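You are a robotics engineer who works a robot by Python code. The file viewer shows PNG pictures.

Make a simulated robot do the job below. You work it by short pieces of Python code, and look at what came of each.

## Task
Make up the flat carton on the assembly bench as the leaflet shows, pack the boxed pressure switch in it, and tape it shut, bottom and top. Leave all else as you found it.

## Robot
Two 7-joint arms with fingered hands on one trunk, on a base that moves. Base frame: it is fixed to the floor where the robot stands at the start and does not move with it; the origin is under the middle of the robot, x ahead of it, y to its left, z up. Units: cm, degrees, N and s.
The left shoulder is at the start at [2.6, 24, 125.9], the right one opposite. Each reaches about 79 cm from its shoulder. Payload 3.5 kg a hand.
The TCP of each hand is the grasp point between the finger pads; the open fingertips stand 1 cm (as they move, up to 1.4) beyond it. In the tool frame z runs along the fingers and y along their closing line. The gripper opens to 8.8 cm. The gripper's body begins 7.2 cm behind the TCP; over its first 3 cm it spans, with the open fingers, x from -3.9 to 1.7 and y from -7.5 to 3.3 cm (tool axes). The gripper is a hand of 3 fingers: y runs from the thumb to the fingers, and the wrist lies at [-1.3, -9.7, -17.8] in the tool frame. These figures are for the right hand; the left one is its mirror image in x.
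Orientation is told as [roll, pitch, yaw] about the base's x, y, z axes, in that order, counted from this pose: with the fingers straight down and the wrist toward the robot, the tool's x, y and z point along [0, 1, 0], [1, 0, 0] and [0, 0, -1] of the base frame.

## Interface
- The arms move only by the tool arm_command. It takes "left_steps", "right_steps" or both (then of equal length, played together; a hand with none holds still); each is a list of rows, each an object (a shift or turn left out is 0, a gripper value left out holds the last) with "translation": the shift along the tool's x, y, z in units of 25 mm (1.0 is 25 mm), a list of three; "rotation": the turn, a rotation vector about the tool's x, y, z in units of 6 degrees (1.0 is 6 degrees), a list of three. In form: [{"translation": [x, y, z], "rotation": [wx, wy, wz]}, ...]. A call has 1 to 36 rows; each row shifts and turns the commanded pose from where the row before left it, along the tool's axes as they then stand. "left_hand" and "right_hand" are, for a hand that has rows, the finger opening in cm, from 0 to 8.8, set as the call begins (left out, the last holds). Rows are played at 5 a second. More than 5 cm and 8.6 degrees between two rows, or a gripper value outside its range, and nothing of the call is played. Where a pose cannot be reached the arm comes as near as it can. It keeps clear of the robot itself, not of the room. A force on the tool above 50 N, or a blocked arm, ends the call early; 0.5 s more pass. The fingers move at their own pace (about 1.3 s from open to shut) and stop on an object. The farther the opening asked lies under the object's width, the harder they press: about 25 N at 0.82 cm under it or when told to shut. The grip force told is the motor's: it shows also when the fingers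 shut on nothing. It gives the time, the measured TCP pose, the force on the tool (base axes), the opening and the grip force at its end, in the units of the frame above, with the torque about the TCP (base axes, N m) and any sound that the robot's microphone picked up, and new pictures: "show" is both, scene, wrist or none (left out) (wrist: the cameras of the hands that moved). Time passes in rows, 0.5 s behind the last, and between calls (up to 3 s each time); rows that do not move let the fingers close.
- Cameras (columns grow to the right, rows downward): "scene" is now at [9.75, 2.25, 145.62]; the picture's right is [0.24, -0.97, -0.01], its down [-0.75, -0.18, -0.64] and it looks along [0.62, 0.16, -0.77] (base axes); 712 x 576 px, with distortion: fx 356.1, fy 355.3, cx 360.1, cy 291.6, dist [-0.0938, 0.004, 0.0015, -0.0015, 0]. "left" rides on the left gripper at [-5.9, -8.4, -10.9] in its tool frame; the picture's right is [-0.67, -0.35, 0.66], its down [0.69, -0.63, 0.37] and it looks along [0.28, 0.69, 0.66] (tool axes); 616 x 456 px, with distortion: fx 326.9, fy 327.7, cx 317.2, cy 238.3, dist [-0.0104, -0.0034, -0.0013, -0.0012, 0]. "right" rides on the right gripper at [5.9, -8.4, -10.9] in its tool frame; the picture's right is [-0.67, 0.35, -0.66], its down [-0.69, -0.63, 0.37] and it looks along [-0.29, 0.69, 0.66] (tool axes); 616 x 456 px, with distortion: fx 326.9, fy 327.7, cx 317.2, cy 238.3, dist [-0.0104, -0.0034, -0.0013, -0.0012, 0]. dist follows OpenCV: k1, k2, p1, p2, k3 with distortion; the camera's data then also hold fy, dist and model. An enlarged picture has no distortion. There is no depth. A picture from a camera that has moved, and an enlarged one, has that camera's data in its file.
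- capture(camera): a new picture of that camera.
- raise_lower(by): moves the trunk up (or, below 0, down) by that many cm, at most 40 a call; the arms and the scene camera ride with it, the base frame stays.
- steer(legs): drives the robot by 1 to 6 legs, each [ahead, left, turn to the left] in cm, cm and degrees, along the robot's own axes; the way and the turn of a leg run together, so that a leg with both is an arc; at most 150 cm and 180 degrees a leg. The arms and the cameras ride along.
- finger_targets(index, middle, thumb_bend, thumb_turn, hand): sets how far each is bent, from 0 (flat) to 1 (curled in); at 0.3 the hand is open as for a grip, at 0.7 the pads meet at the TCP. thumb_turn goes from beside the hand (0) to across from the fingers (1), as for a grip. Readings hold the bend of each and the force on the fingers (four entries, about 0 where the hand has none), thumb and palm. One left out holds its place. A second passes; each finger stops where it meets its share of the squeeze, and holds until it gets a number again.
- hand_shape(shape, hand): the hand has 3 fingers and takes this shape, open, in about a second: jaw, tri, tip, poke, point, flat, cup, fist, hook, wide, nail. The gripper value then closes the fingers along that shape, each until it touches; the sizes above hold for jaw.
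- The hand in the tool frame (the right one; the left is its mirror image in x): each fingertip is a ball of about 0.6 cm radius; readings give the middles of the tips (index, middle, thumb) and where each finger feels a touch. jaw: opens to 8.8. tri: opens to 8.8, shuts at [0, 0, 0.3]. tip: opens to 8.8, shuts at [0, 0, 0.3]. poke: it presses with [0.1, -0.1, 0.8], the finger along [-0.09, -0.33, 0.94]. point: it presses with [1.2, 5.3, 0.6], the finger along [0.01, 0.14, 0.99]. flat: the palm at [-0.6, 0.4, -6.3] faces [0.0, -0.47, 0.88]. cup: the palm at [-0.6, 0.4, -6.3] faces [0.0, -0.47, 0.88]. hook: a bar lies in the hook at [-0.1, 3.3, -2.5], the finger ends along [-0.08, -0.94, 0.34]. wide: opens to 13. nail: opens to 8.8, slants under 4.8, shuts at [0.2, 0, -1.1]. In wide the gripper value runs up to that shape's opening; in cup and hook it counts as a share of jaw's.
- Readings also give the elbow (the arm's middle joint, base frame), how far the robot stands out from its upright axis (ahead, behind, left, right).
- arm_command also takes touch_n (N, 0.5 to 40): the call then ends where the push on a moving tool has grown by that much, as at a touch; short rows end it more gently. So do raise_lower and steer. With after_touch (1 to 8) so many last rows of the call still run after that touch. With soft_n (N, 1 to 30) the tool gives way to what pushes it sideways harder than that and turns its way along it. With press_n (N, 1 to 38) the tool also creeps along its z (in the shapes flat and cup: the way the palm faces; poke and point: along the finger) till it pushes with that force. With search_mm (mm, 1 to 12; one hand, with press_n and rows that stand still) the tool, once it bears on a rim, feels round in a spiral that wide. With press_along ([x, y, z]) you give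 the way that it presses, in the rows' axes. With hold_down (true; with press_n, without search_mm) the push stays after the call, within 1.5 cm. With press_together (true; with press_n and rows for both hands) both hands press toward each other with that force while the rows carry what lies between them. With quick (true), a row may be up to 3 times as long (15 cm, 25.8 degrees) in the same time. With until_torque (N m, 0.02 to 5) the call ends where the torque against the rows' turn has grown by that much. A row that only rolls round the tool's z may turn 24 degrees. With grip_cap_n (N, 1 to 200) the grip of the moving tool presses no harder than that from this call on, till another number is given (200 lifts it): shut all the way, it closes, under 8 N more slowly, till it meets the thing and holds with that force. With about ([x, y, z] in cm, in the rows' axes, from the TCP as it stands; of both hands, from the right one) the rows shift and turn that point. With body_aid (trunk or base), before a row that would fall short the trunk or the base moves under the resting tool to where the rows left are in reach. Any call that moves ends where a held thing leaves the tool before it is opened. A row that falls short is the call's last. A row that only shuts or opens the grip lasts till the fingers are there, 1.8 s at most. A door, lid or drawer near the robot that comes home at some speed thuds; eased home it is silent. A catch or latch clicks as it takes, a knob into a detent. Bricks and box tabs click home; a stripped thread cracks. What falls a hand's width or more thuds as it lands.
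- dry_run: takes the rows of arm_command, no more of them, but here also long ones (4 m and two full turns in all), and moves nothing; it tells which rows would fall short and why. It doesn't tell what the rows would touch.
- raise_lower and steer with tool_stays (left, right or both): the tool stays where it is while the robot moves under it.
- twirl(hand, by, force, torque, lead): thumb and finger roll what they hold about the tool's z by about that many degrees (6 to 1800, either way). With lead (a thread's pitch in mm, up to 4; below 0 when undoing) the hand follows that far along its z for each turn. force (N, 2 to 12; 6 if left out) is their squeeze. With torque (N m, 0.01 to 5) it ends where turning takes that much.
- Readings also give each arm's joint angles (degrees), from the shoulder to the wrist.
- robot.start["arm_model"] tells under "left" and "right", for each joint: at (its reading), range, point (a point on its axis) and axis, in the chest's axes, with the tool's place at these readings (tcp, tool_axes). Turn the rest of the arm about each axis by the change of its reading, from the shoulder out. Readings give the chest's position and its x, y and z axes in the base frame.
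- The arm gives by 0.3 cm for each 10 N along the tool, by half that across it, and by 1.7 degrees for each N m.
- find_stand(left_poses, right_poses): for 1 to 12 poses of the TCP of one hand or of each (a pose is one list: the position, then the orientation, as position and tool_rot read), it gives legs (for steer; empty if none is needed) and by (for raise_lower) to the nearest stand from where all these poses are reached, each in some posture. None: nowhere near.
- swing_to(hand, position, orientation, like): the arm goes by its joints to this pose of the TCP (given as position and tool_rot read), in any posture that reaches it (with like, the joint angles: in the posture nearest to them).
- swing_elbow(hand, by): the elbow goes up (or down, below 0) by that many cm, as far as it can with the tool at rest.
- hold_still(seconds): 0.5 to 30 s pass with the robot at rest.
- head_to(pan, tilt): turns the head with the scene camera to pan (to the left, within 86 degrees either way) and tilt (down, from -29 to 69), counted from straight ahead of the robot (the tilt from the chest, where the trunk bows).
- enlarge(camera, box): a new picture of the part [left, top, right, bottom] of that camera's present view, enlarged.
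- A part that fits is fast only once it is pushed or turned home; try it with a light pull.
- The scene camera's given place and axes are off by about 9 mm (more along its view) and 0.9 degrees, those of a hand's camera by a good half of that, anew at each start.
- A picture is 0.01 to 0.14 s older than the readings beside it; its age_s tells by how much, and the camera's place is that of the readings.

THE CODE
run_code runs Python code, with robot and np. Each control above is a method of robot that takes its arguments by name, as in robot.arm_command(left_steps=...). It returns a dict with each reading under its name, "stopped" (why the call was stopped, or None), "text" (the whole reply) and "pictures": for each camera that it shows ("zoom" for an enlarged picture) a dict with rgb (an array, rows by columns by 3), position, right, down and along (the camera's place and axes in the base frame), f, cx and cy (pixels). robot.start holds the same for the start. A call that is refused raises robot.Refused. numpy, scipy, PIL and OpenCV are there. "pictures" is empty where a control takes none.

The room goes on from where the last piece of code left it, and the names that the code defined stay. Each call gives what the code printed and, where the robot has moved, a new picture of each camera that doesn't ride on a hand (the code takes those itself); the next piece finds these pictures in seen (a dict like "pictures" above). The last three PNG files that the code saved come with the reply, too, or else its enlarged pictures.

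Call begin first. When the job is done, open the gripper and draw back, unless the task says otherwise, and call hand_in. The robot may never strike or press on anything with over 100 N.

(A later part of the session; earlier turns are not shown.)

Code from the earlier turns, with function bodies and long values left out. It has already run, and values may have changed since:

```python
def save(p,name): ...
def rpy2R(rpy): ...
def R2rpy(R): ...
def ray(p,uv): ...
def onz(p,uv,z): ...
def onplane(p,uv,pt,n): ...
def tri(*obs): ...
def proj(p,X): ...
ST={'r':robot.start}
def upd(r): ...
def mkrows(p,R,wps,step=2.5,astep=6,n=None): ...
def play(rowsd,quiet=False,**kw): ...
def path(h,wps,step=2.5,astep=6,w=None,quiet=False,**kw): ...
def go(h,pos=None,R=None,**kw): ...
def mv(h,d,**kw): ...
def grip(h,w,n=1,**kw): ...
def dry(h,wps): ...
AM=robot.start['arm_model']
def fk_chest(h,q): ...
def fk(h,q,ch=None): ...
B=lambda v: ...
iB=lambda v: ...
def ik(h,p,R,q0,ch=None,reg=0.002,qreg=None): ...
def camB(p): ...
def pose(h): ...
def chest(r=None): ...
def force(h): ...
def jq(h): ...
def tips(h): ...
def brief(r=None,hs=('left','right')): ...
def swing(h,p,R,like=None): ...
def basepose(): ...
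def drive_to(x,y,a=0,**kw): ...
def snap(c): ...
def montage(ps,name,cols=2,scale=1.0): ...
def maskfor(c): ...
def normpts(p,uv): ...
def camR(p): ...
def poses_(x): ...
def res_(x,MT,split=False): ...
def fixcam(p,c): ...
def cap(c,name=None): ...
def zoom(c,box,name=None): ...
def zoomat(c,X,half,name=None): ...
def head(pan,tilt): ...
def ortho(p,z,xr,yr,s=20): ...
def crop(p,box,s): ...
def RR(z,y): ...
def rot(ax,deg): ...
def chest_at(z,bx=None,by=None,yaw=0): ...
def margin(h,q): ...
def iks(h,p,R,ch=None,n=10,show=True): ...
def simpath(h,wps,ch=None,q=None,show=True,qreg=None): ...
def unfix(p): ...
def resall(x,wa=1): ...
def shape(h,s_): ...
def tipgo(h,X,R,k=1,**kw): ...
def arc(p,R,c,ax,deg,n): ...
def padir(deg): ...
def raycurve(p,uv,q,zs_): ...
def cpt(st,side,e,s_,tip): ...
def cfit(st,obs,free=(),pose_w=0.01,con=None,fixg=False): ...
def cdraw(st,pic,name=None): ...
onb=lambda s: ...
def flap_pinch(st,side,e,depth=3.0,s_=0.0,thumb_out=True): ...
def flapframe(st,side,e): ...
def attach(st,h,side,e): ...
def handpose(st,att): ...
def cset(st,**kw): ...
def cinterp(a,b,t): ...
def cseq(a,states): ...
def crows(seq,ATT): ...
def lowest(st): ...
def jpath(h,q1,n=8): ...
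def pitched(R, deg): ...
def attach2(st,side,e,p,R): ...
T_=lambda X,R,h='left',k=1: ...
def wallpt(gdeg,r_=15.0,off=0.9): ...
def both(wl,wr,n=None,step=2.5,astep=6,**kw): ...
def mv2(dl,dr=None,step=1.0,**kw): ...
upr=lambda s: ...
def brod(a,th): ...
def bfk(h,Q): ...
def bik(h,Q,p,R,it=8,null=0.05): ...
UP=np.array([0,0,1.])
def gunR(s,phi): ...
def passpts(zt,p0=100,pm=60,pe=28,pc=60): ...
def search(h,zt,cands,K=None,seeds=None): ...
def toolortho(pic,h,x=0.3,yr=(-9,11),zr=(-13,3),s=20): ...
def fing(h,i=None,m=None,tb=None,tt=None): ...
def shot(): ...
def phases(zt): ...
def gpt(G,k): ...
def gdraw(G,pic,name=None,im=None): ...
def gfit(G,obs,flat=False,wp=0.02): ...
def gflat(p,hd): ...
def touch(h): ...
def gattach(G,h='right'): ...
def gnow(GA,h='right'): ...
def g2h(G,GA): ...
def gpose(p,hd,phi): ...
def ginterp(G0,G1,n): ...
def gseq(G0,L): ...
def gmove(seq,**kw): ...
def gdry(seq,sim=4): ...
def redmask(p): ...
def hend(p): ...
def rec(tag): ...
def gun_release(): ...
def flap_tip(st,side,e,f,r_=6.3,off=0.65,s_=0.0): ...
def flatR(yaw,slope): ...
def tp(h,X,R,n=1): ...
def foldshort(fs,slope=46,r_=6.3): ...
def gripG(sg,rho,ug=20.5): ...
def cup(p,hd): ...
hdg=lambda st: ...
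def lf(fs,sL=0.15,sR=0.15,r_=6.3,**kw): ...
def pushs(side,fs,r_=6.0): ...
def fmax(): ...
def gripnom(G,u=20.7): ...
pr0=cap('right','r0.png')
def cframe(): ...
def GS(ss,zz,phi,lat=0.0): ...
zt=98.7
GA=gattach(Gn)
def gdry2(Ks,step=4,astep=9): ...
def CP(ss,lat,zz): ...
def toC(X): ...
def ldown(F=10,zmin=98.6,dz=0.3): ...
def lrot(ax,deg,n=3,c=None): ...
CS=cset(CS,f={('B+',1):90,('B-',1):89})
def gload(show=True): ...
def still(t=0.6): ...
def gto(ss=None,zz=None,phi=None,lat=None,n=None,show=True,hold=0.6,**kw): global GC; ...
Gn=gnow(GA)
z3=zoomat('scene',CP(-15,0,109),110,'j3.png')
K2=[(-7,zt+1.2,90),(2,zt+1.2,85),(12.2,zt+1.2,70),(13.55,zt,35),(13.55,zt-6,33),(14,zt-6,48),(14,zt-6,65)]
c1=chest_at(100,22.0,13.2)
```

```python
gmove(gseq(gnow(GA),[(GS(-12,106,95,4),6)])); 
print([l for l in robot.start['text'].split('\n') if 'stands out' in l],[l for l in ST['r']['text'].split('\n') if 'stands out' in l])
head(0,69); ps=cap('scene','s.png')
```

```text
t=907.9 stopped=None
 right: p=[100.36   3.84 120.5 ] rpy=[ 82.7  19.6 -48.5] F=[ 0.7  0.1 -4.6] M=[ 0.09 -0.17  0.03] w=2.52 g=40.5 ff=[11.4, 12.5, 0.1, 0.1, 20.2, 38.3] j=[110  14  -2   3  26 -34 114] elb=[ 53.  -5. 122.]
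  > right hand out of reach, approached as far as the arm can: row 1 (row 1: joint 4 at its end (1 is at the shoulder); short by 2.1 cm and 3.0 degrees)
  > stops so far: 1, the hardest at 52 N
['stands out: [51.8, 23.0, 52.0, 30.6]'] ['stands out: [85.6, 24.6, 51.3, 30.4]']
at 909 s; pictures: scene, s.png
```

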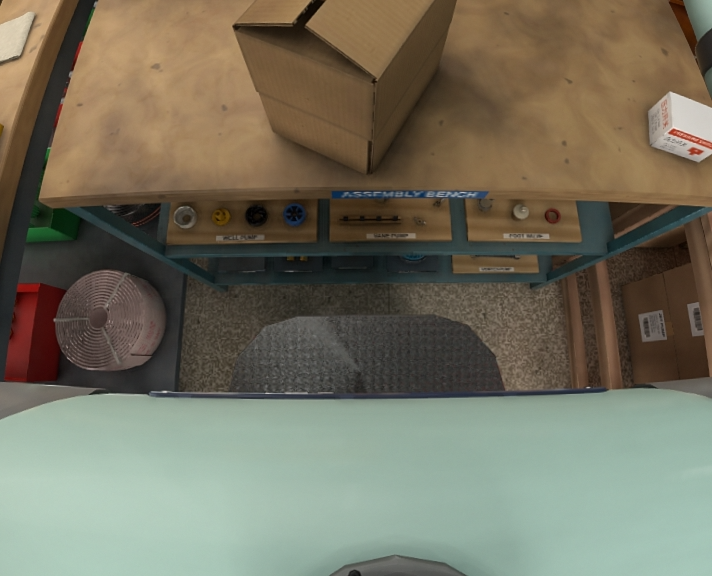

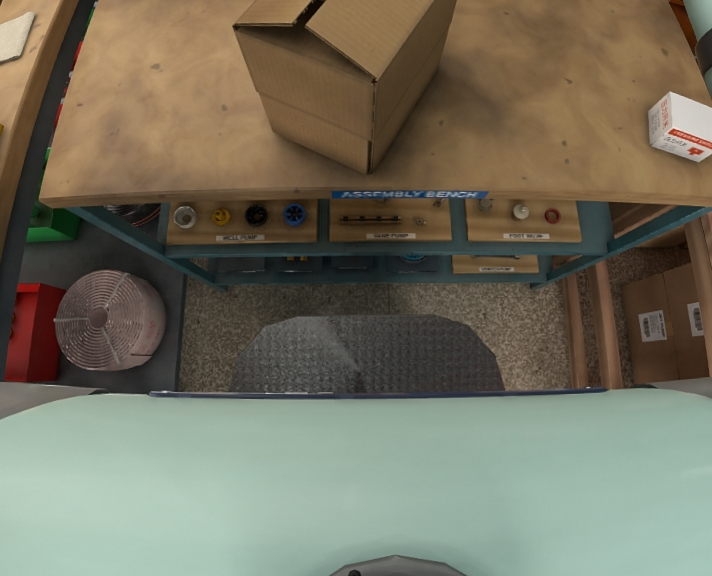

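```python
mv('right',[-7,-4,0],step=1.0)
for zz in (10,20,30): print(zz,[(onz(pr0,uv,zz)[:2]-[15.45,13.2]).round(0).tolist() for uv in ((203,155),(207,180),(180,215),(140,243),(100,262),(50,262),(5,245))])
def search2(h,zt,cands,K,seeds=None,C0=None):
    """cands: (hd,bx,by,cz,yaw); carton centre C0"""
    seeds=seeds or [[60,25,-10,80,20,-70,125]]
    C0=np.r_[CS['p'][:2],0] if C0 is None else np.r_[C0,0]
    PP=[];RS=[]
    for hd,bx,by,cz,yw in cands:
        c,C=chest_at(cz,bx,by,yw); s=padir(hd); a=[];b=[]
        for ss,zz,ph in K:
            p,R=g2h((C0+s*ss+UP*zz,gunR(s,ph)),GA); a.append(C.T@(p-c)); b.append(C.T@R)
        PP.append(a);RS.append(b)
    PP=np.repeat(np.array(PP),len(seeds),0);RS=np.repeat(np.array(RS),len(seeds),0); Q=np.tile(np.array(seeds,float),(len(cands),1))
    rg=np.array(AM[h]['range']); err=np.zeros(len(Q)); mg=np.full(len(Q),999.); Qs=[]
    for k in range(len(K)):
        Q,e,P=bik(h,Q,PP[:,k],RS[:,k],it=30 if k==0 else 10); err=np.maximum(err,e); Qs.append(Q)
        mg=np.minimum(mg,np.minimum(np.minimum(Q-rg[:,0],rg[:,1]-Q).min(1),np.minimum(np.abs(Q[:,5])-15,Q[:,3]-20)))
    sc=np.where(err<0.5,mg,-err).reshape(len(cands),-1); b=sc.argmax(1); Qs=np.array(Qs).transpose(1,0,2).reshape(len(cands),len(seeds),len(K),7)
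    return sc.max(1),Qs[np.arange(len(cands)),b]
for ph in (150,165):
  K0=[(-16,zt-5.5,ph),(-13.55,zt,ph-10),(-12.2,zt+1.2,110),(-7,zt+1.2,90)]
  for yw in (0,10,20,30):
    cands=[(150.5,22,by,cz,yw) for by in (5,13,21,29) for cz in (100,107,114,120)]
    sc,Qs=search2('right',zt,cands,K0); idx=np.argsort(-sc)[:4]
    print(ph,yw,[(cands[i][2:4],round(sc[i])) for i in idx],Qs[idx[0]][0].round(0),Qs[idx[0]][-1].round(0))
```

```text
t=909.6 stopped=None
 right: p=[100.34   3.81 120.47] rpy=[ 82.7  19.6 -48.5] F=[-0.9 -0.  -3.8] M=[ 0.11 -0.2  -0.01] w=2.52 g=41.6 ff=[11.4, 12.4, 0.0, 0.0, 20.2, 38.3] j=[111  14  -2   2  26 -33 113] elb=[ 52.  -5. 122.]
  > right hand out of reach, approached as far as the arm can: row 1 (row 1: joint 4 at its end (1 is at the shoulder); short by 0.9 cm and 0.0 degrees)
  > stops so far: 1, the hardest at 52 N
10 [[13.0, 31.0], [20.0, 26.0], [23.0, 11.0], [22.0, -3.0], [20.0, -12.0], [15.0, -18.0], [8.0, -21.0]]
20 [[15.0, 22.0], [21.0, 17.0], [24.0, 4.0], [23.0, -8.0], [22.0, -16.0], [17.0, -21.0], [10.0, -24.0]]
30 [[17.0, 13.0], [22.0, 9.0], [25.0, -2.0], [24.0, -12.0], [23.0, -19.0], [18.0, -24.0], [13.0, -26.0]]
150 0 [((13, 107), -2), ((21, 107), -2), ((5, 107), -4), ((13, 100), -4)] [ 97.  20.  -3.  20.  54. -69. 131.] [ 76.   1.  -8. 106.  12. -94. 136.]
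150 10 [((13, 100), 26), ((13, 107), 24), ((21, 100), 24), ((5, 100), 22)] [  92.   26.   24.   52.   46. -104.  144.] [  89.    5.    6.  114.   18. -114.  132.]
150 20 [((5, 107), 26), ((5, 114), 26), ((5, 100), 25), ((13, 100), 21)] [  77.   20.   34.   62.   34. -100.  142.] [  72.    3.    1.  116.    3. -104.  132.]
150 30 [((5, 120), 22), ((5, 100), 21), ((5, 114), 19), ((5, 107), 18)] [ 51.  28.  27.  56.  39. -78. 137.] [ 38.   5.   1. 122. -10. -83. 132.]
165 0 [((13, 100), -5), ((21, 100), -6), ((5, 107), -8), ((29, 107), -10)] [ 96.  21.  13.  35.  55. -96. 149.] [  92.    2.   -3.  104.   18. -105.  137.]
165 10 [((13, 100), 9), ((5, 100), 6), ((5, 107), -2), ((13, 114), -6)] [ 96.  34.  12.  29.  61. -97. 145.] [  89.    6.    5.  114.   19. -114.  133.]
165 20 [((5, 100), 24), ((5, 107), 21), ((13, 100), 20), ((13, 107), 18)] [  91.   22.   49.   54.   33. -116.  148.] [  89.    2.    7.  114.    6. -114.  129.]
165 30 [((5, 100), 21), ((5, 114), 19), ((5, 107), 18), ((29, 100), 13)] [  92.   24.   69.   67.   22. -126.  140.] [  89.    6.   16.  123.    6. -119.  120.]
at 910 s; pictures: scene
```

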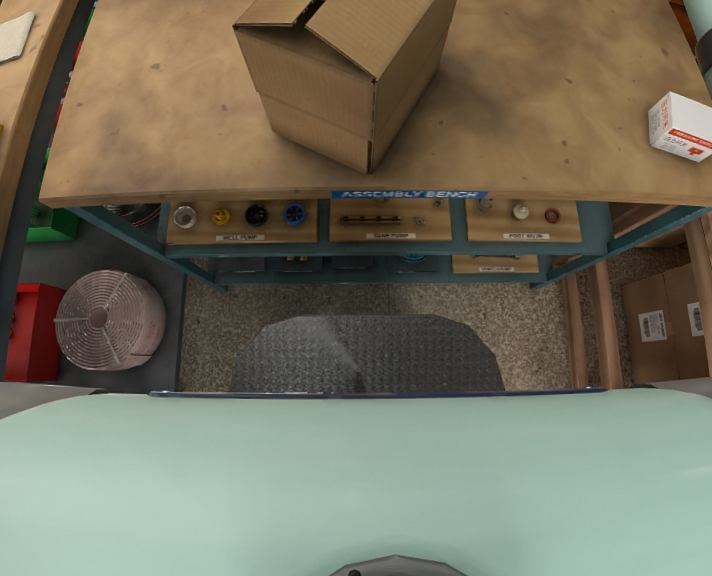

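```python
pT,RT=g2h(GS(-14,106,100,8),GA)
qT,e=ik('right',pT,RT,[90,25,-5,55,30,-55,125]); print(qT.round(0),e)
q0=jq('right')
for i in range(9):
    p,R,_,_=fk('right',q0+(qT-q0)*i/8); print(toC(p+R@GA[0]).round(1),end=' ')
swing('right',pT,RT,qT); gload()
```

```text
[ 79.  22.  -5.  78.  31. -74. 133.] 0.0006370657190762288
[-16.8  -0.3 102.9] [-17.4  -0.1 103.8] [-17.8   0.4 104.6] [-17.9   1.2 105.2] [-17.7   2.2 105.7] [-17.2   3.4 106.1] [-16.4   4.7 106.2] [-15.3   6.3 106.2] [-14.   8. 106.] Traceback (most recent call last):
  File "code172", line 6, in <module>
    swing('right',pT,RT,qT); gload()
    ~~~~~^^^^^^^^^^^^^^^^^^
  File "code11", line 35, in swing
    r=upd(robot.swing_to(hand=h,position=list(map(float,B(p))),orientation=list(map(float,R2rpy(Rb@R))),**kw)); brief(r,(h,)); return r
          ~~~~~~~~~~~~~~^^^^^^^^^^^^^^^^^^^^^^^^^^^^^^^^^^^^^^^^^^^^^^^^^^^^^^^^^^^^^^^^^^^^^^^^^^^^^^^^^^^^^
Refused: it found no way there; nothing moved
at 910 s; pictures: scene
```

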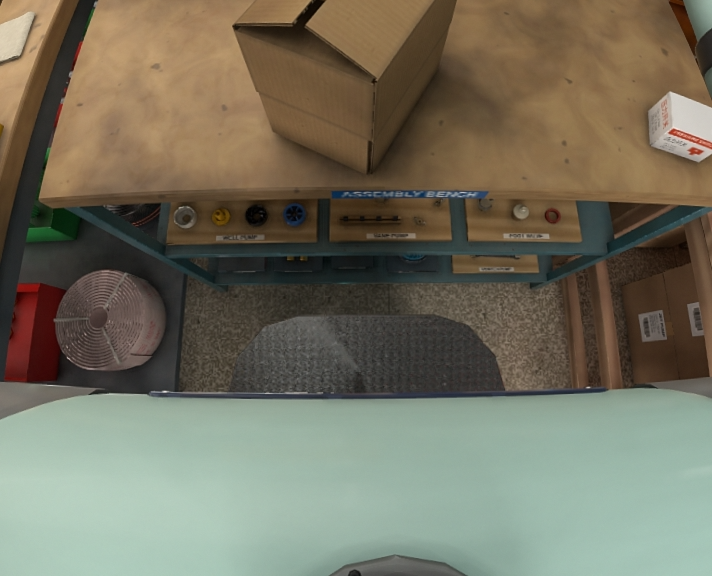

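```python
q0=jq('right'); print(q0)
for j4 in (2,6,10,14,18,22,26,30):
    q=q0.copy(); q[3]=j4; pts=fk('right',q)[2]; print(j4,round(np.linalg.norm(pts[5]-pts[1]),2),end=' | ')
pts=fk('right',q0)[2]; d=pts[5]-pts[1]; d/=np.linalg.norm(d); print(d)
p,R=pose('right')
for nm,wps in (('in6',[(p-d*6,R,1)]),('in2',[(p-d*2,R,1)]),('out',[(p+d*0.3,R,1),(p-d*4,R,1)]),('in12',[(p-d*12,R,1)])):
    print(nm,robot.dry_run(right_steps=mkrows(p,R,wps))['text'][:420].replace('\n',' | '))
```

```text
[110.6  14.4  -2.3   2.3  25.7 -33.2 113.2]
2 58.79 | 6 58.92 | 10 58.98 | 14 58.97 | 18 58.88 | 22 58.72 | 26 58.49 | 30 58.19 | [0.97 0.15 0.18]
in6 right hand would fall short: row 1 (row 1: joint 4 at its end (1 is at the shoulder); short by 6.0 cm and 0.0 degrees; another posture of the arm reaches the last pose; with body_aid the robot looks for a place from which the rows are in reach) | right fingertips at the last pose, as now bent (base frame): [[89.0, 19.0, 120.7], [88.5, 19.2, 119.5], [90.9, 22.4, 121.7]]
in2 right hand would fall short: row 1 (row 1: joint 4 at its end (1 is at the shoulder); short by 2.0 cm and 0.0 degrees; another posture of the arm reaches the last pose; with body_aid the robot looks for a place from which the rows are in reach) | right fingertips at the last pose, as now bent (base frame): [[92.7, 20.4, 121.5], [92.2, 20.5, 120.3], [94.6, 23.7, 122.4]]
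out every row is in reach | right fingertips at the last pose, as now bent (base frame): [[90.9, 19.7, 121.1], [90.4, 19.9, 119.9], [92.8, 23.0, 122.1]]
in12 right hand would fall short: row 1 (row 1: joint 4 at its end (1 is at the shoulder); short by 12.0 cm and 0.0 degrees; another posture of the arm reaches the last pose; with body_aid the robot looks for a place from which the rows are in reach) | right fingertips at the last pose, as now bent (base frame): [[83.5, 17.0, 119.6], [83.0, 17.1, 118.5], [85.4, 20.3, 120.6]]
at 910 s; pictures: scene
```

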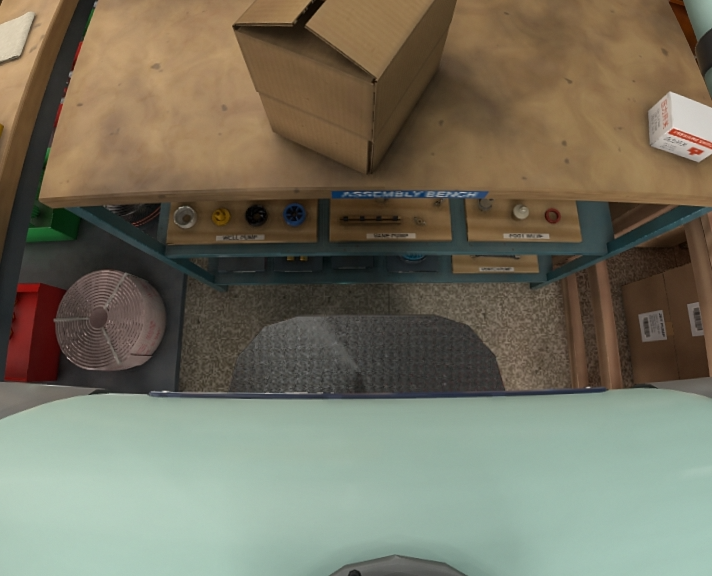

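```python
wps=[(p+d*0.3,R,1),(p-d*2.5+[0,-1,0.5],R,1),(p-d*5+[0,-4,2],R,2)]
t=robot.dry_run(right_steps=mkrows(p,R,wps))['text']; print(t[:200])
if 'every row' in t: path('right',wps)
```

```text
every row is in reach
right fingertips at the last pose, as now bent (base frame): [[90.8, 15.4, 122.9], [90.2, 15.6, 121.8], [92.6, 18.8, 123.9]]
t=911.4 stopped=None
 right: p=[ 95.21  -1.36 121.92] rpy=[ 82.7  19.6 -48.5] F=[ 0.5  0.2 -3.7] M=[ 0.16 -0.16  0.  ] w=2.48 g=38.7 ff=[12.4, 12.8, 0.0, 0.1, 16.8, 35.6] j=[ 85  19   2  60  33 -72 129] elb=[ 53. -12. 109.]
  > stops so far: 1, the hardest at 52 N
at 911 s; pictures: scene
```

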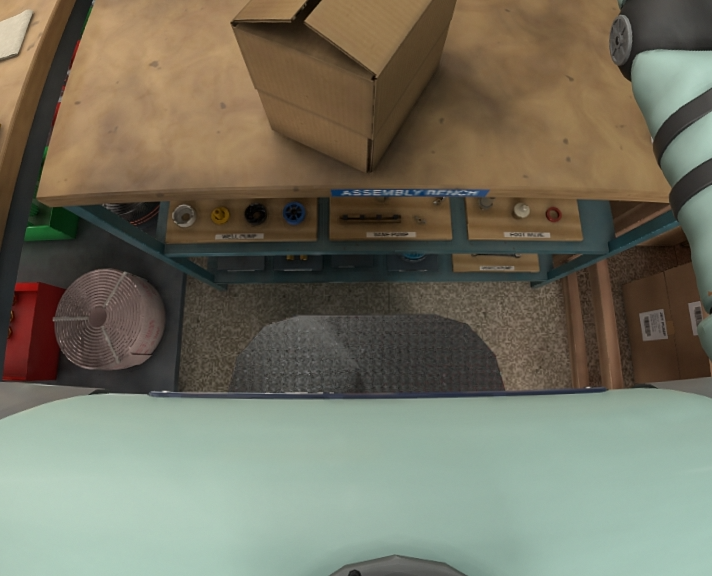

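```python
K0=[(-16,zt-5.5,155),(-13.55,zt,145),(-12.2,zt+1.2,110),(-7,zt+1.2,90)]
K2=[(-7,zt+1.2,90),(2,zt+1.2,85),(12.2,zt+1.2,70),(13.55,zt,35),(13.55,zt-6,33),(14,zt-6,48),(14,zt-6,65)]
cands=[(150.5,bx,by,cz,yw) for bx in (20,23) for by in (-3,5,13) for cz in (104,110,116,122) for yw in (15,20,25,30)]
sc,Qs=search2('right',zt,cands,K0); idx=np.argsort(-sc)[:10]
for i in idx: print(cands[i][1:],round(sc[i]),Qs[i][0].round(0),Qs[i][-1].round(0))
cands=[(150.5,bx,by,cz,yw) for bx in (4,8,12,16,20) for by in (-11,-3,5,13,21) for cz in (110,116,122) for yw in (0,10,20)]
sc,Qs=search2('right',zt,cands,K2); idx=np.argsort(-sc)[:14]
for i in idx: print(cands[i][1:],round(sc[i]),Qs[i][0].round(0),Qs[i][2].round(0),Qs[i][4].round(0),Qs[i][6].round(0))
```

```text
(20, -3, 104, 30) 27 [  84.   21.   48.   61.   23. -106.  143.] [  80.    4.    6.  110.   -5. -104.  131.]
(20, 5, 104, 25) 27 [  81.   28.   40.   58.   37. -107.  144.] [  78.    7.    8.  117.    6. -108.  129.]
(20, -3, 110, 30) 26 [ 73.  24.  38.  53.  29. -92. 143.] [ 66.   3.   2. 111. -10. -95. 134.]
(20, 5, 104, 20) 26 [ 84.  27.  30.  49.  39. -99. 145.] [  79.    5.    4.  112.    5. -105.  131.]
(20, 5, 110, 25) 26 [ 71.  31.  28.  49.  43. -91. 142.] [ 63.   7.   4. 118.   2. -98. 131.]
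(23, 5, 110, 20) 25 [ 72.  21.  31.  56.  38. -96. 143.] [  64.    2.   -2.  118.   -0. -100.  133.]
(23, 5, 104, 20) 25 [  83.   17.   43.   64.   32. -110.  144.] [  79.    2.    3.  118.    5. -111.  131.]
(20, -3, 104, 25) 25 [ 86.  20.  40.  53.  25. -99. 145.] [  82.    2.    2.  105.   -6. -102.  134.]
(23, -3, 104, 30) 24 [  84.   13.   55.   73.   19. -113.  141.] [  79.    1.    4.  115.   -6. -109.  131.]
(23, -3, 110, 30) 24 [  71.   15.   46.   67.   25. -101.  142.] [  65.    1.   -1.  116.  -10. -100.  134.]
(4, 13, 110, 20) 23 [ 71.  22.  10.  83.   8. -66. 123.] [ 60.   4. -16. 118. -19. -84. 129.] [ 39.  11. -46. 113. -76. -62. 144.] [ 45.   0. -25. 119. -39. -71. 132.]
(4, 21, 110, 0) 20 [ 85.  15.  -3.  59.  10. -47. 121.] [ 64.   0. -23. 111. -12. -75. 131.] [ 41.   5. -50. 110. -81. -48. 151.] [ 49.  -3. -31. 113. -32. -62. 132.]
(4, 21, 110, 10) 20 [ 74.  23.   4.  75.  15. -58. 120.] [ 59.   5. -16. 121. -10. -80. 127.] [ 34.  12. -45. 119. -79. -50. 145.] [ 43.   1. -25. 123. -30. -65. 126.]
(8, 21, 110, 0) 20 [ 78.  14.  -2.  74.  13. -58. 123.] [ 62.  -1. -26. 118. -11. -82. 132.] [ 39.   6. -55. 116. -78. -53. 146.] [ 46.  -3. -36. 120. -32. -68. 131.]
(8, 13, 110, 20) 20 [ 67.  19.  10.  94.   9. -74. 124.] [ 59.   2. -21. 124. -19. -92. 130.] [ 39.  11. -53. 117. -74. -69. 141.] [ 43.  -1. -31. 124. -40. -78. 132.]
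(4, 13, 110, 10) 19 [ 80.  14.   3.  68.   2. -56. 125.] [ 65.  -2. -23. 108. -21. -80. 134.] [ 45.   4. -51. 104. -78. -60. 150.] [ 51.  -4. -31. 109. -40. -69. 137.]
(12, 13, 116, 20) 18 [ 54.  14.   8. 102.   4. -71. 126.] [ 43.  -1. -29. 126. -31. -86. 133.] [ 30.   9. -59. 111. -84. -74. 153.] [ 28.  -2. -39. 122. -54. -72. 140.]
(8, 13, 110, 10) 18 [ 75.  12.   2.  82.   5. -66. 127.] [ 63.  -3. -27. 114. -20. -87. 135.] [ 44.   4. -57. 109. -75. -66. 146.] [ 48.  -5. -37. 115. -40. -75. 137.]
(4, 5, 110, 20) 18 [ 77.  14.   7.  73.  -6. -62. 128.] [ 66.  -3. -21. 103. -29. -82. 137.] [ 50.   2. -49.  96. -76. -69. 151.] [ 54.  -5. -29. 103. -46. -75. 142.]
(12, 21, 110, 0) 17 [ 73.  12.  -2.  87.  15. -68. 125.] [ 61.  -2. -30. 125. -11. -90. 132.] [ 39.   8. -62. 121. -75. -60. 143.] [ 43.  -4. -41. 127. -33. -74. 130.]
(12, 13, 110, 10) 17 [ 71.  10.   2.  93.   7. -75. 128.] [ 63.  -5. -31. 120. -20. -95. 136.] [ 44.   3. -63. 113. -73. -73. 143.] [ 46.  -6. -42. 120. -41. -82. 137.]
(8, 5, 110, 20) 17 [ 73.  11.   6.  85.  -3. -71. 129.] [ 65.  -4. -25. 108. -28. -90. 138.] [ 49.   1. -54. 100. -74. -74. 148.] [ 52.  -6. -35. 108. -46. -81. 142.]
(16, 13, 116, 10) 16 [ 57.   7.  -2. 100.   2. -72. 130.] [ 46.  -6. -40. 122. -32. -89. 138.] [ 33.   2. -69. 106. -83. -76. 154.] [ 30.  -7. -50. 118. -55. -74. 143.]
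(16, 21, 116, 0) 15 [ 59.   9.  -5.  95.  10. -65. 126.] [ 44.  -3. -39. 129. -22. -83. 133.] [ 29.   9. -69. 116. -87. -65. 156.] [ 25.  -4. -48. 126. -48. -62. 134.]
at 911 s; pictures: none, as the robot has not moved
```

```python
head(0,40)
mv('left',[-5,-2,3],quiet=True)
drive_to(21.5,6,basepose()[1],tool_stays='both'); brief()
r=upd(robot.steer(legs=[[0,0,22-basepose()[1]]],tool_stays='both')); print(basepose()); brief()
upd(robot.raise_lower(by=110-chest()[0][2],tool_stays='both')); brief(); print(chest())
head(-18,32)
```

```text
base (array([21.96,  6.05]), -0.6999999999999993) None
t=916.5 stopped=None
 left: p=[ 65.65  29.02 104.1 ] rpy=[  2.4 -21.5 -85.7] F=[ 0.2 -0.5  0.3] M=[ 0.01  0.01 -0.03] w=8.05 g=0.1 ff=[0.1, 0.0, 0.1, 0.1, 0.0, 0.1] j=[ 36  72  -4 110 150 -87 -23] elb=[ 41.  57. 106.]
 right: p=[ 95.2   -1.33 121.78] rpy=[ 82.8  19.4 -48.6] F=[ 0.4 -0.5 -3.4] M=[ 0.09 -0.18  0.01] w=2.48 g=38.5 ff=[13.0, 13.1, 0.1, 0.0, 15.9, 35.2] j=[ 79  10   0  80  28 -88 141] elb=[ 59. -15. 105.]
  > stops so far: 1, the hardest at 52 N
(array([21.94,  5.84]), 21.6)
t=920.3 stopped=None
 left: p=[ 65.65  28.6  104.2 ] rpy=[  2.2 -21.4 -86.1] F=[0.3 0.  0. ] M=[-0.    0.03 -0.01] w=8.05 g=0.0 ff=[0.0, 0.0, 0.1, 0.1, 0.0, 0.1] j=[ 70  42 -31  88 146 -97 -23] elb=[ 40.  53. 106.]
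 right: p=[ 95.03  -1.82 121.81] rpy=[ 82.7  19.5 -49. ] F=[ 0.4 -0.4 -4.4] M=[ 0.07 -0.16 -0.02] w=2.46 g=37.7 ff=[13.3, 13.4, 0.0, 0.0, 14.2, 34.1] j=[  64   24   20  106   36 -111  142] elb=[ 65. -10. 100.]
  > stops so far: 1, the hardest at 52 N
t=921.5 stopped=None
 left: p=[ 65.6   28.46 104.33] rpy=[  2.4 -21.4 -86.1] F=[ 0.6 -0.  -0.9] M=[-0.01  0.   -0.02] w=8.05 g=0.1 ff=[0.0, 0.1, 0.0, 0.0, 0.0, 0.1] j=[ 75  44 -30  91 148 -97 -19] elb=[ 41.  53. 104.]
 right: p=[ 94.94  -1.97 122.01] rpy=[ 82.9  19.3 -48.8] F=[-0.2  0.1 -3.9] M=[ 0.12 -0.21 -0.04] w=2.46 g=37.1 ff=[13.4, 13.4, 0.0, 0.1, 13.9, 33.6] j=[  71   24   22  106   39 -118  143] elb=[67. -9. 99.]
  > stops so far: 1, the hardest at 52 N
(array([ 25.19,   7.26, 109.8 ]), array([[ 0.91, -0.37,  0.19],
       [ 0.36,  0.93,  0.08],
       [-0.2 ,  0.  ,  0.98]]))
at 923 s; pictures: scene
```

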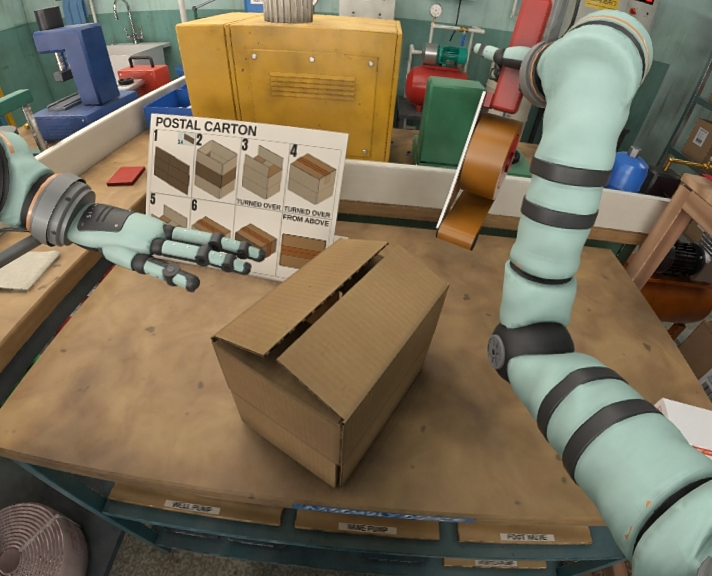

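```python
seq=gseq(gnow(GA),[(GS(-17,104,130,3),7),(GS(-17,102,150,0),7)])
simpath('right',[g2h(g,GA) for g in seq[3::5]+seq[-1:]]+[g2h(GS(-16,93.2,150),GA)])
gmove(seq); fing('right',1,1,1,None)
go('left',[63,38,108],rpy2R([0,-18,-38]))
Gn=gnow(GA); pl=cap('left','l.png')
zg=zoomat('scene',gpt(Gn,'hub')+[0,0,-1],80,'gun.png'); gdraw(Gn,zg,'d.png')
```

```text
[ 99.78  -1.95 119.27] [  73.   27.   22.   92.   41. -114.  146.] err 0.0 m 26 elb [ 68. -10. 100.]
   [104.47  -1.68 114.56] [  76.   30.   22.   74.   45. -109.  149.] err 0.0 m 23 elb [ 69. -10. 103.]
   [107.4   -0.88 108.06] [  78.   33.   20.   57.   49. -104.  151.] err 0.0 m 21 elb [ 69. -11. 104.]
   [107.4   -0.88 108.06] [  78.   34.   18.   57.   51. -103.  152.] err 0.0 m 20 elb [ 69. -12. 104.]
   [106.53  -0.39  99.26] [ 65.  32.  15.  64.  52. -94. 151.] err 0.0 m 21 elb [ 67. -13.  98.]
t=925.9 stopped=None
 right: p=[107.5   -1.   107.88] rpy=[ 62.8  54.2 -61.2] F=[-0.3  0.5 -3.6] M=[-0.   -0.36 -0.04] w=2.43 g=32.3 ff=[13.4, 11.6, 0.0, 0.0, 13.5, 27.0] j=[  81   28   30   58   41 -106  147] elb=[ 69.  -9. 104.]
  > stops so far: 1, the hardest at 52 N
{'index': 1, 'middle': 1, 'thumb_bend': 1} -> [0.91, 0.91, 0.44, 0.98] [[0.21, -1.21, -3.57], [-0.77, -1.19, -3.49], [1.13, -2.24, 0.29]] [13.1, 11.5, 0.1, 0.0, 10.4, 23.9]
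t=930.3 stopped=None
 left: p=[ 62.88  38.22 108.02] rpy=[  0.1 -18.4 -37.8] F=[-0.5 -0.4 -0.7] M=[-0.02  0.04 -0.02] w=8.05 g=0.0 ff=[0.0, 0.0, 0.1, 0.1, 0.0, 0.0] j=[ 67  72 -24 115 120 -72  18] elb=[ 29.  60. 109.]
  > stops so far: 1, the hardest at 52 N
at 930 s; pictures: scene, l.png, gun.png, d.png
```

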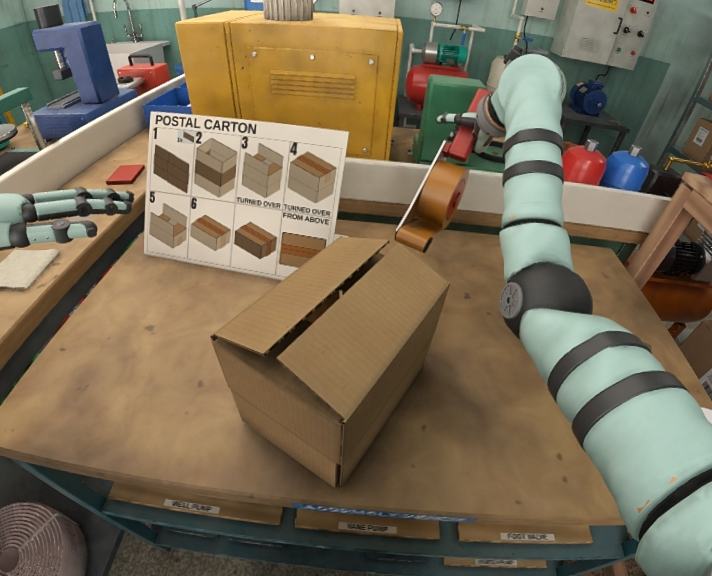

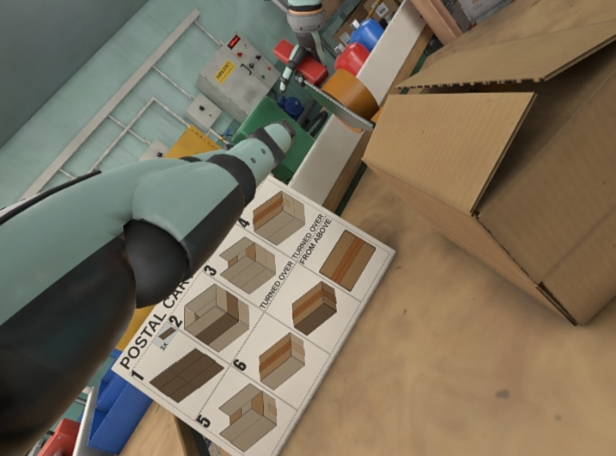

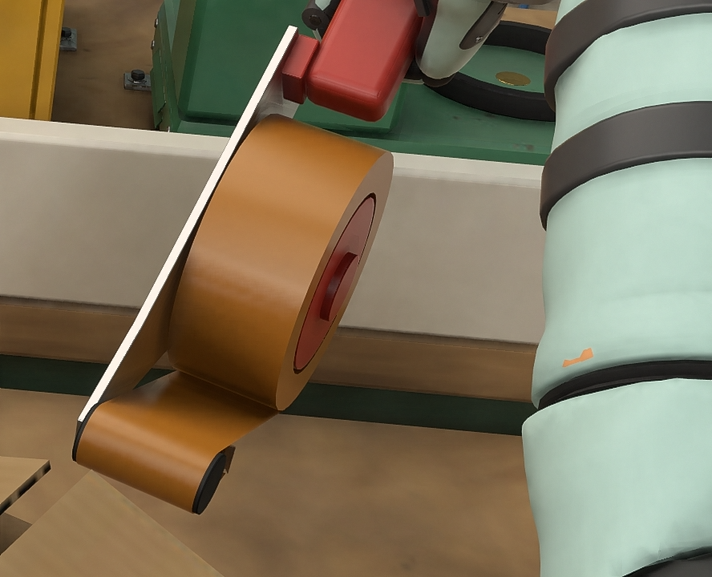

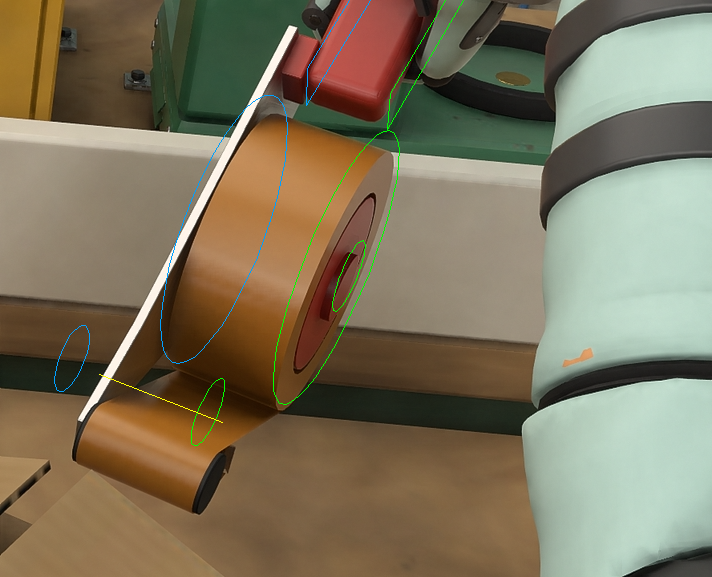

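```python
zl=zoom('left',[270,30,400,140],'l.png'); gdraw(Gn,zl,'d.png'); gload()
```

```text
roller [-16.91  -0.19 101.99] phi 149.9 Fr [-0.2 -0.2  0.5] F [-0.3  0.1  0.3] M [ 0.03 -0.09 -0.03] | L [ 0.2  0.6 -0.7] ff [13.1, 11.5, 0.0, 0.1, 10.5, 24.1]  []
at 930 s; pictures: l.png, d.png
```

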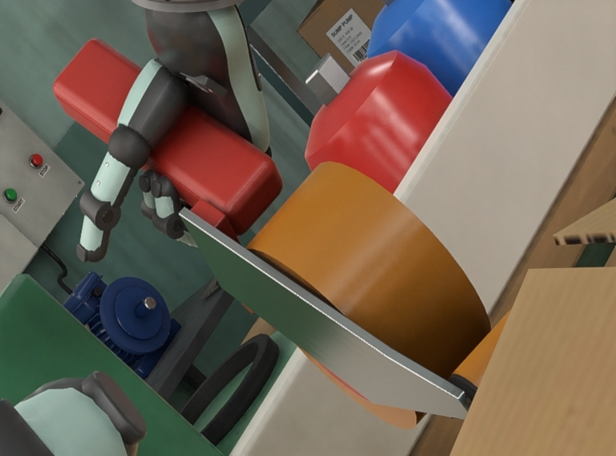

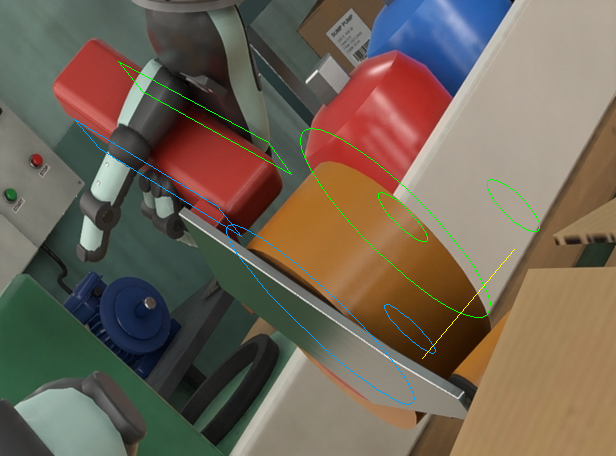

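```python
obs=[(zl,(180,213),'pto'),(zl,(218,283),'plateo'),(zl,(461,395),'pb'),(zg,(211,482),'roller'),(zg,(86,434),'rollerb'),(zg,(345,286),'hub'),(zg,(292,28),'pt'),(zg,(82,420),'pb')]
Gf=gfit(Gn,obs,wp=0.002); gdraw(Gf,zl,'d.png'); gdraw(Gf,zg,'d2.png'); print(gattach(Gf)); print(toC(Gf[0]))
c_,s_,b_,hd=cframe(); print((np.array([s_,b_,UP])@Gf[1]).T.round(2))
```

```text
gun [88.01  4.21 97.82] [[0.62, -0.286, -0.731], [0.639, -0.356, 0.682], [-0.455, -0.89, -0.037]] res [0.32 0.24 0.1  0.2  0.04 0.28 0.22 0.18] d [  1.68  -1.13  -4.17  -4.19 -12.35   2.22]
(array([-21.88,   0.28,  -5.15]), array([[ 0.2 ,  0.98,  0.  ],
       [ 0.92, -0.19,  0.36],
       [ 0.35, -0.07, -0.93]]))
[-18.93  -0.03  97.82]
[[-0.68 -0.06 -0.73]
 [-0.73 -0.01  0.68]
 [-0.04  1.   -0.04]]
at 930 s; pictures: d.png, d2.png
```

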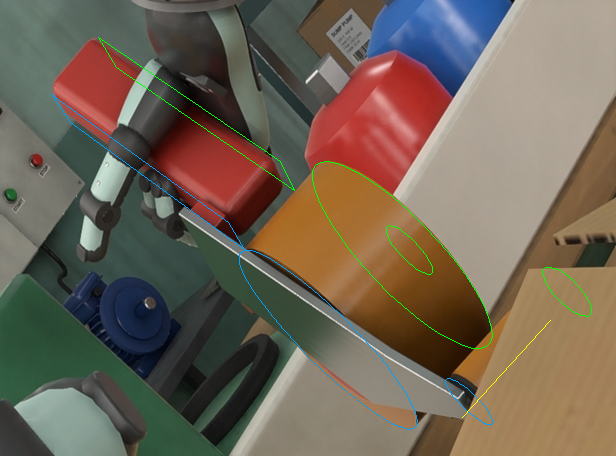

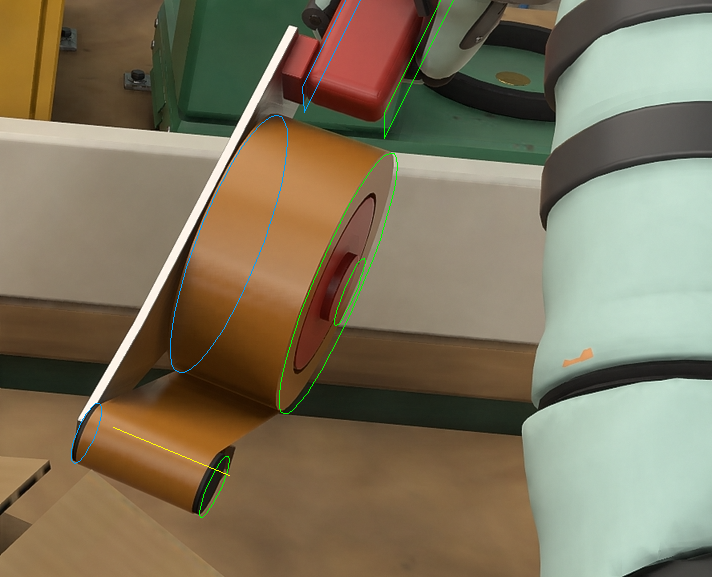

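```python
GA=gattach(Gf)
seq=gseq(gnow(GA),[(GS(-20,101,115,3),7),(GS(-20,103,90,4),7)])
simpath('right',[g2h(g,GA) for g in seq[6::7]])
gmove(seq); print(hend(cap('right','r.png')))
fing('right',None,None,None,0.62); print(hend(cap('right','r.png')))
fing('right',None,None,1,0.62); print(hend(cap('right','r.png')))
fing('right',1,1); print(hend(cap('right','r.png')))
Gn=gnow(GA); zg=zoomat('scene',gpt(Gn,'hub')+[0,0,3],125,'gun.png'); gdraw(Gn,zg,'d.png')
```

```text
[102.28  -1.77 117.67] [  76.   30.   19.   83.   41. -113.  151.] err 0.0 m 21 elb [ 69. -10. 102.]
   [ 94.49   1.49 124.15] [  70.   30.    9.  106.   32. -110.  148.] err 0.0 m 24 elb [ 68. -11.  99.]
t=933.6 stopped=None
 right: p=[ 94.34   1.42 124.13] rpy=[ 85.7  11.4 -50.7] F=[-0.5  0.  -3.2] M=[ 0.15 -0.1   0.03] w=2.58 g=24.9 ff=[12.9, 11.6, 0.1, 0.1, 2.6, 23.4] j=[  71   25   13  107   29 -111  143] elb=[67. -9. 99.]
  > stops so far: 1, the hardest at 52 N
[260.32  93.89]
{'thumb_turn': 0.62} -> [0.92, 0.93, 0.42, 0.96] [[0.32, -1.23, -3.63], [-0.79, -1.34, -3.71], [1.17, -2.92, 0.26]] [13.0, 11.7, 0.0, 0.0, 1.2, 24.0]
[260.13  93.59]
{'thumb_bend': 1, 'thumb_turn': 0.62} -> [0.92, 0.93, 0.43, 0.9] [[0.32, -1.23, -3.63], [-0.79, -1.34, -3.71], [1.94, -2.71, 0.16]] [13.0, 11.8, 0.1, 0.0, 1.8, 24.3]
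[260.11  92.54]
{'index': 1, 'middle': 1} -> [0.92, 0.93, 0.43, 0.76] [[0.32, -1.23, -3.63], [-0.79, -1.34, -3.71], [3.5, -2.67, -0.34]] [12.6, 11.8, 0.0, 0.0, 2.1, 24.7]
[260.33  92.24]
at 937 s; pictures: scene, r.png, gun.png, d.png
```

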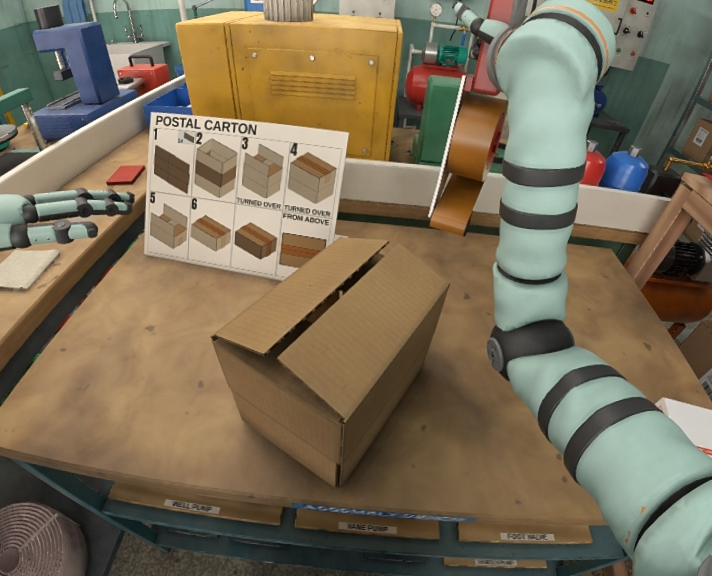

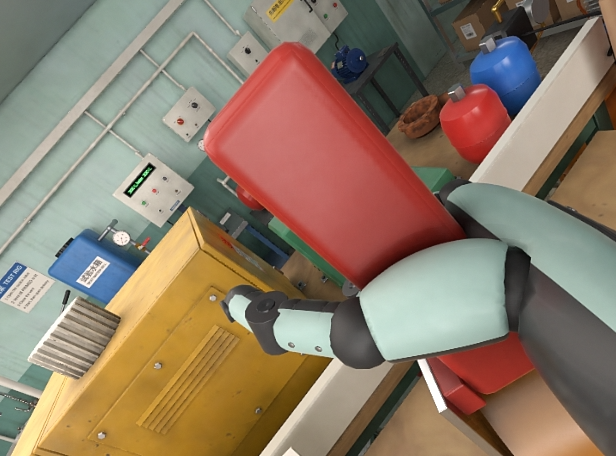

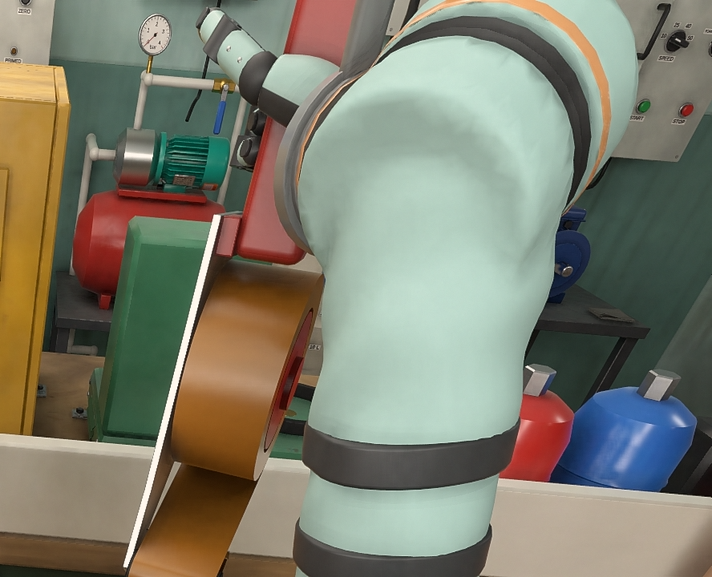

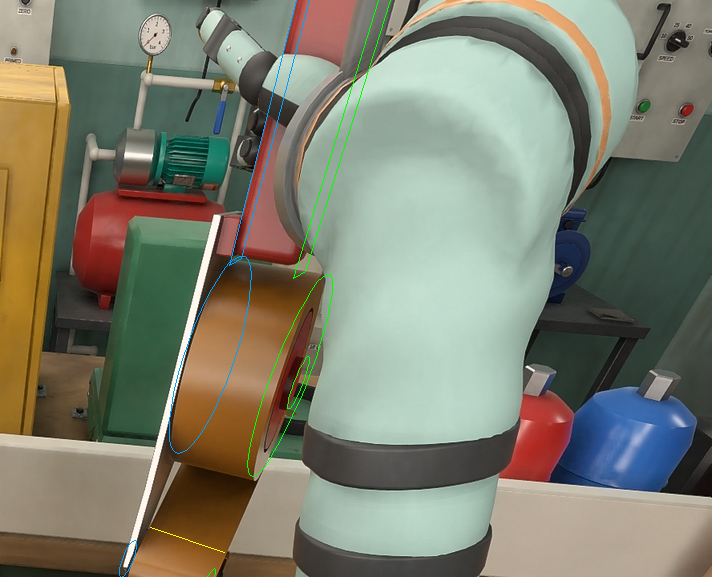

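```python
still(2); print(ST['r']['right_bend'],ST['r']['right_finger forces'])
for k in range(3):
    fing('right',None,None,1,0.6); print(hend(cap('right','r.png')))
still(2); print(ST['r']['right_bend'],ST['r']['right_finger forces']); touch('right')
```

```text
[0.92, 0.93, 0.4, 0.75] [12.6, 11.7, 0.0, 0.1, 2.7, 25.2]
{'thumb_bend': 1, 'thumb_turn': 0.6} -> [0.92, 0.93, 0.38, 0.65] [[0.32, -1.23, -3.63], [-0.79, -1.34, -3.71], [4.32, -2.56, -0.49]] [12.1, 11.9, 0.0, 0.0, 3.5, 25.7]
[260.7   91.19]
{'thumb_bend': 1, 'thumb_turn': 0.6} -> [0.92, 0.93, 0.34, 0.62] [[0.32, -1.23, -3.63], [-0.79, -1.34, -3.71], [4.51, -3.04, -0.64]] [13.2, 11.7, 0.0, 0.1, 4.0, 23.9]
[258.89  94.38]
{'thumb_bend': 1, 'thumb_turn': 0.6} -> [0.92, 0.93, 0.35, 0.58] [[0.32, -1.23, -3.63], [-0.79, -1.34, -3.71], [4.95, -3.16, -1.07]] [12.9, 11.8, 0.0, 0.1, 1.3, 24.1]
[259.33  92.75]
[0.92, 0.93, 0.33, 0.62] [13.0, 11.8, 0.0, 0.0, 2.5, 24.2]
['right_touch: [[0.34, -1.05, -3.81], [-0.79, -1.24, -3.9], [2.06, -2.13, -5.28]]'] [0.92, 0.93, 0.33, 0.62] [[0.32, -1.23, -3.63], [-0.79, -1.34, -3.71], [4.76, -3.4, -0.84]]
at 944 s; pictures: scene, r.png
```

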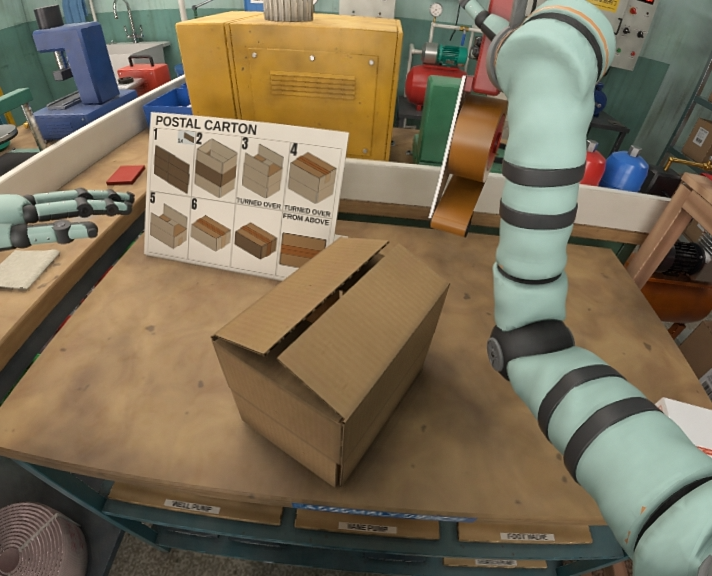

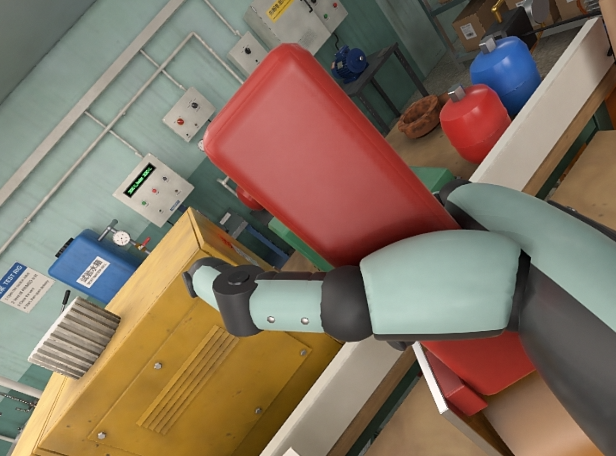

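```python
for k in range(2):
    fing('right',None,None,1,None); still(1); touch('right'); print(ST['r']['right_finger forces'],hend(cap('right','r.png')))
```

```text
{'thumb_bend': 1} -> [0.92, 0.93, 0.34, 0.62] [[0.32, -1.23, -3.63], [-0.79, -1.34, -3.71], [4.86, -3.6, -0.88]] [13.0, 11.8, 0.1, 0.1, 1.3, 23.9]
['right_touch: [[0.35, -1.11, -3.89], [-0.76, -1.29, -3.85], -]'] [0.92, 0.93, 0.36, 0.56] [[0.32, -1.23, -3.63], [-0.79, -1.34, -3.71], [5.4, -3.73, -1.35]]
[12.9, 11.8, 0.0, 0.1, 0.3, 24.5] [259.47  92.79]
{'thumb_bend': 1} -> [0.92, 0.93, 0.81, 0.69] [[0.26, -1.08, -3.69], [-0.78, -1.29, -3.72], [3.08, 0.75, -1.58]] [9.5, 9.8, 0.0, 0.0, 43.3, 54.4]
['right_touch: [[0.37, -1.0, -3.85], [-0.87, -1.16, -4.07], [2.0, -1.66, -4.16]]'] [0.92, 0.93, 0.82, 0.72] [[0.26, -1.08, -3.69], [-0.78, -1.29, -3.72], [3.07, 0.79, -1.53]]
[10.9, 9.8, 0.0, 0.0, 42.9, 54.3] [277.35 103.5 ]
at 948 s; pictures: scene, r.png
```

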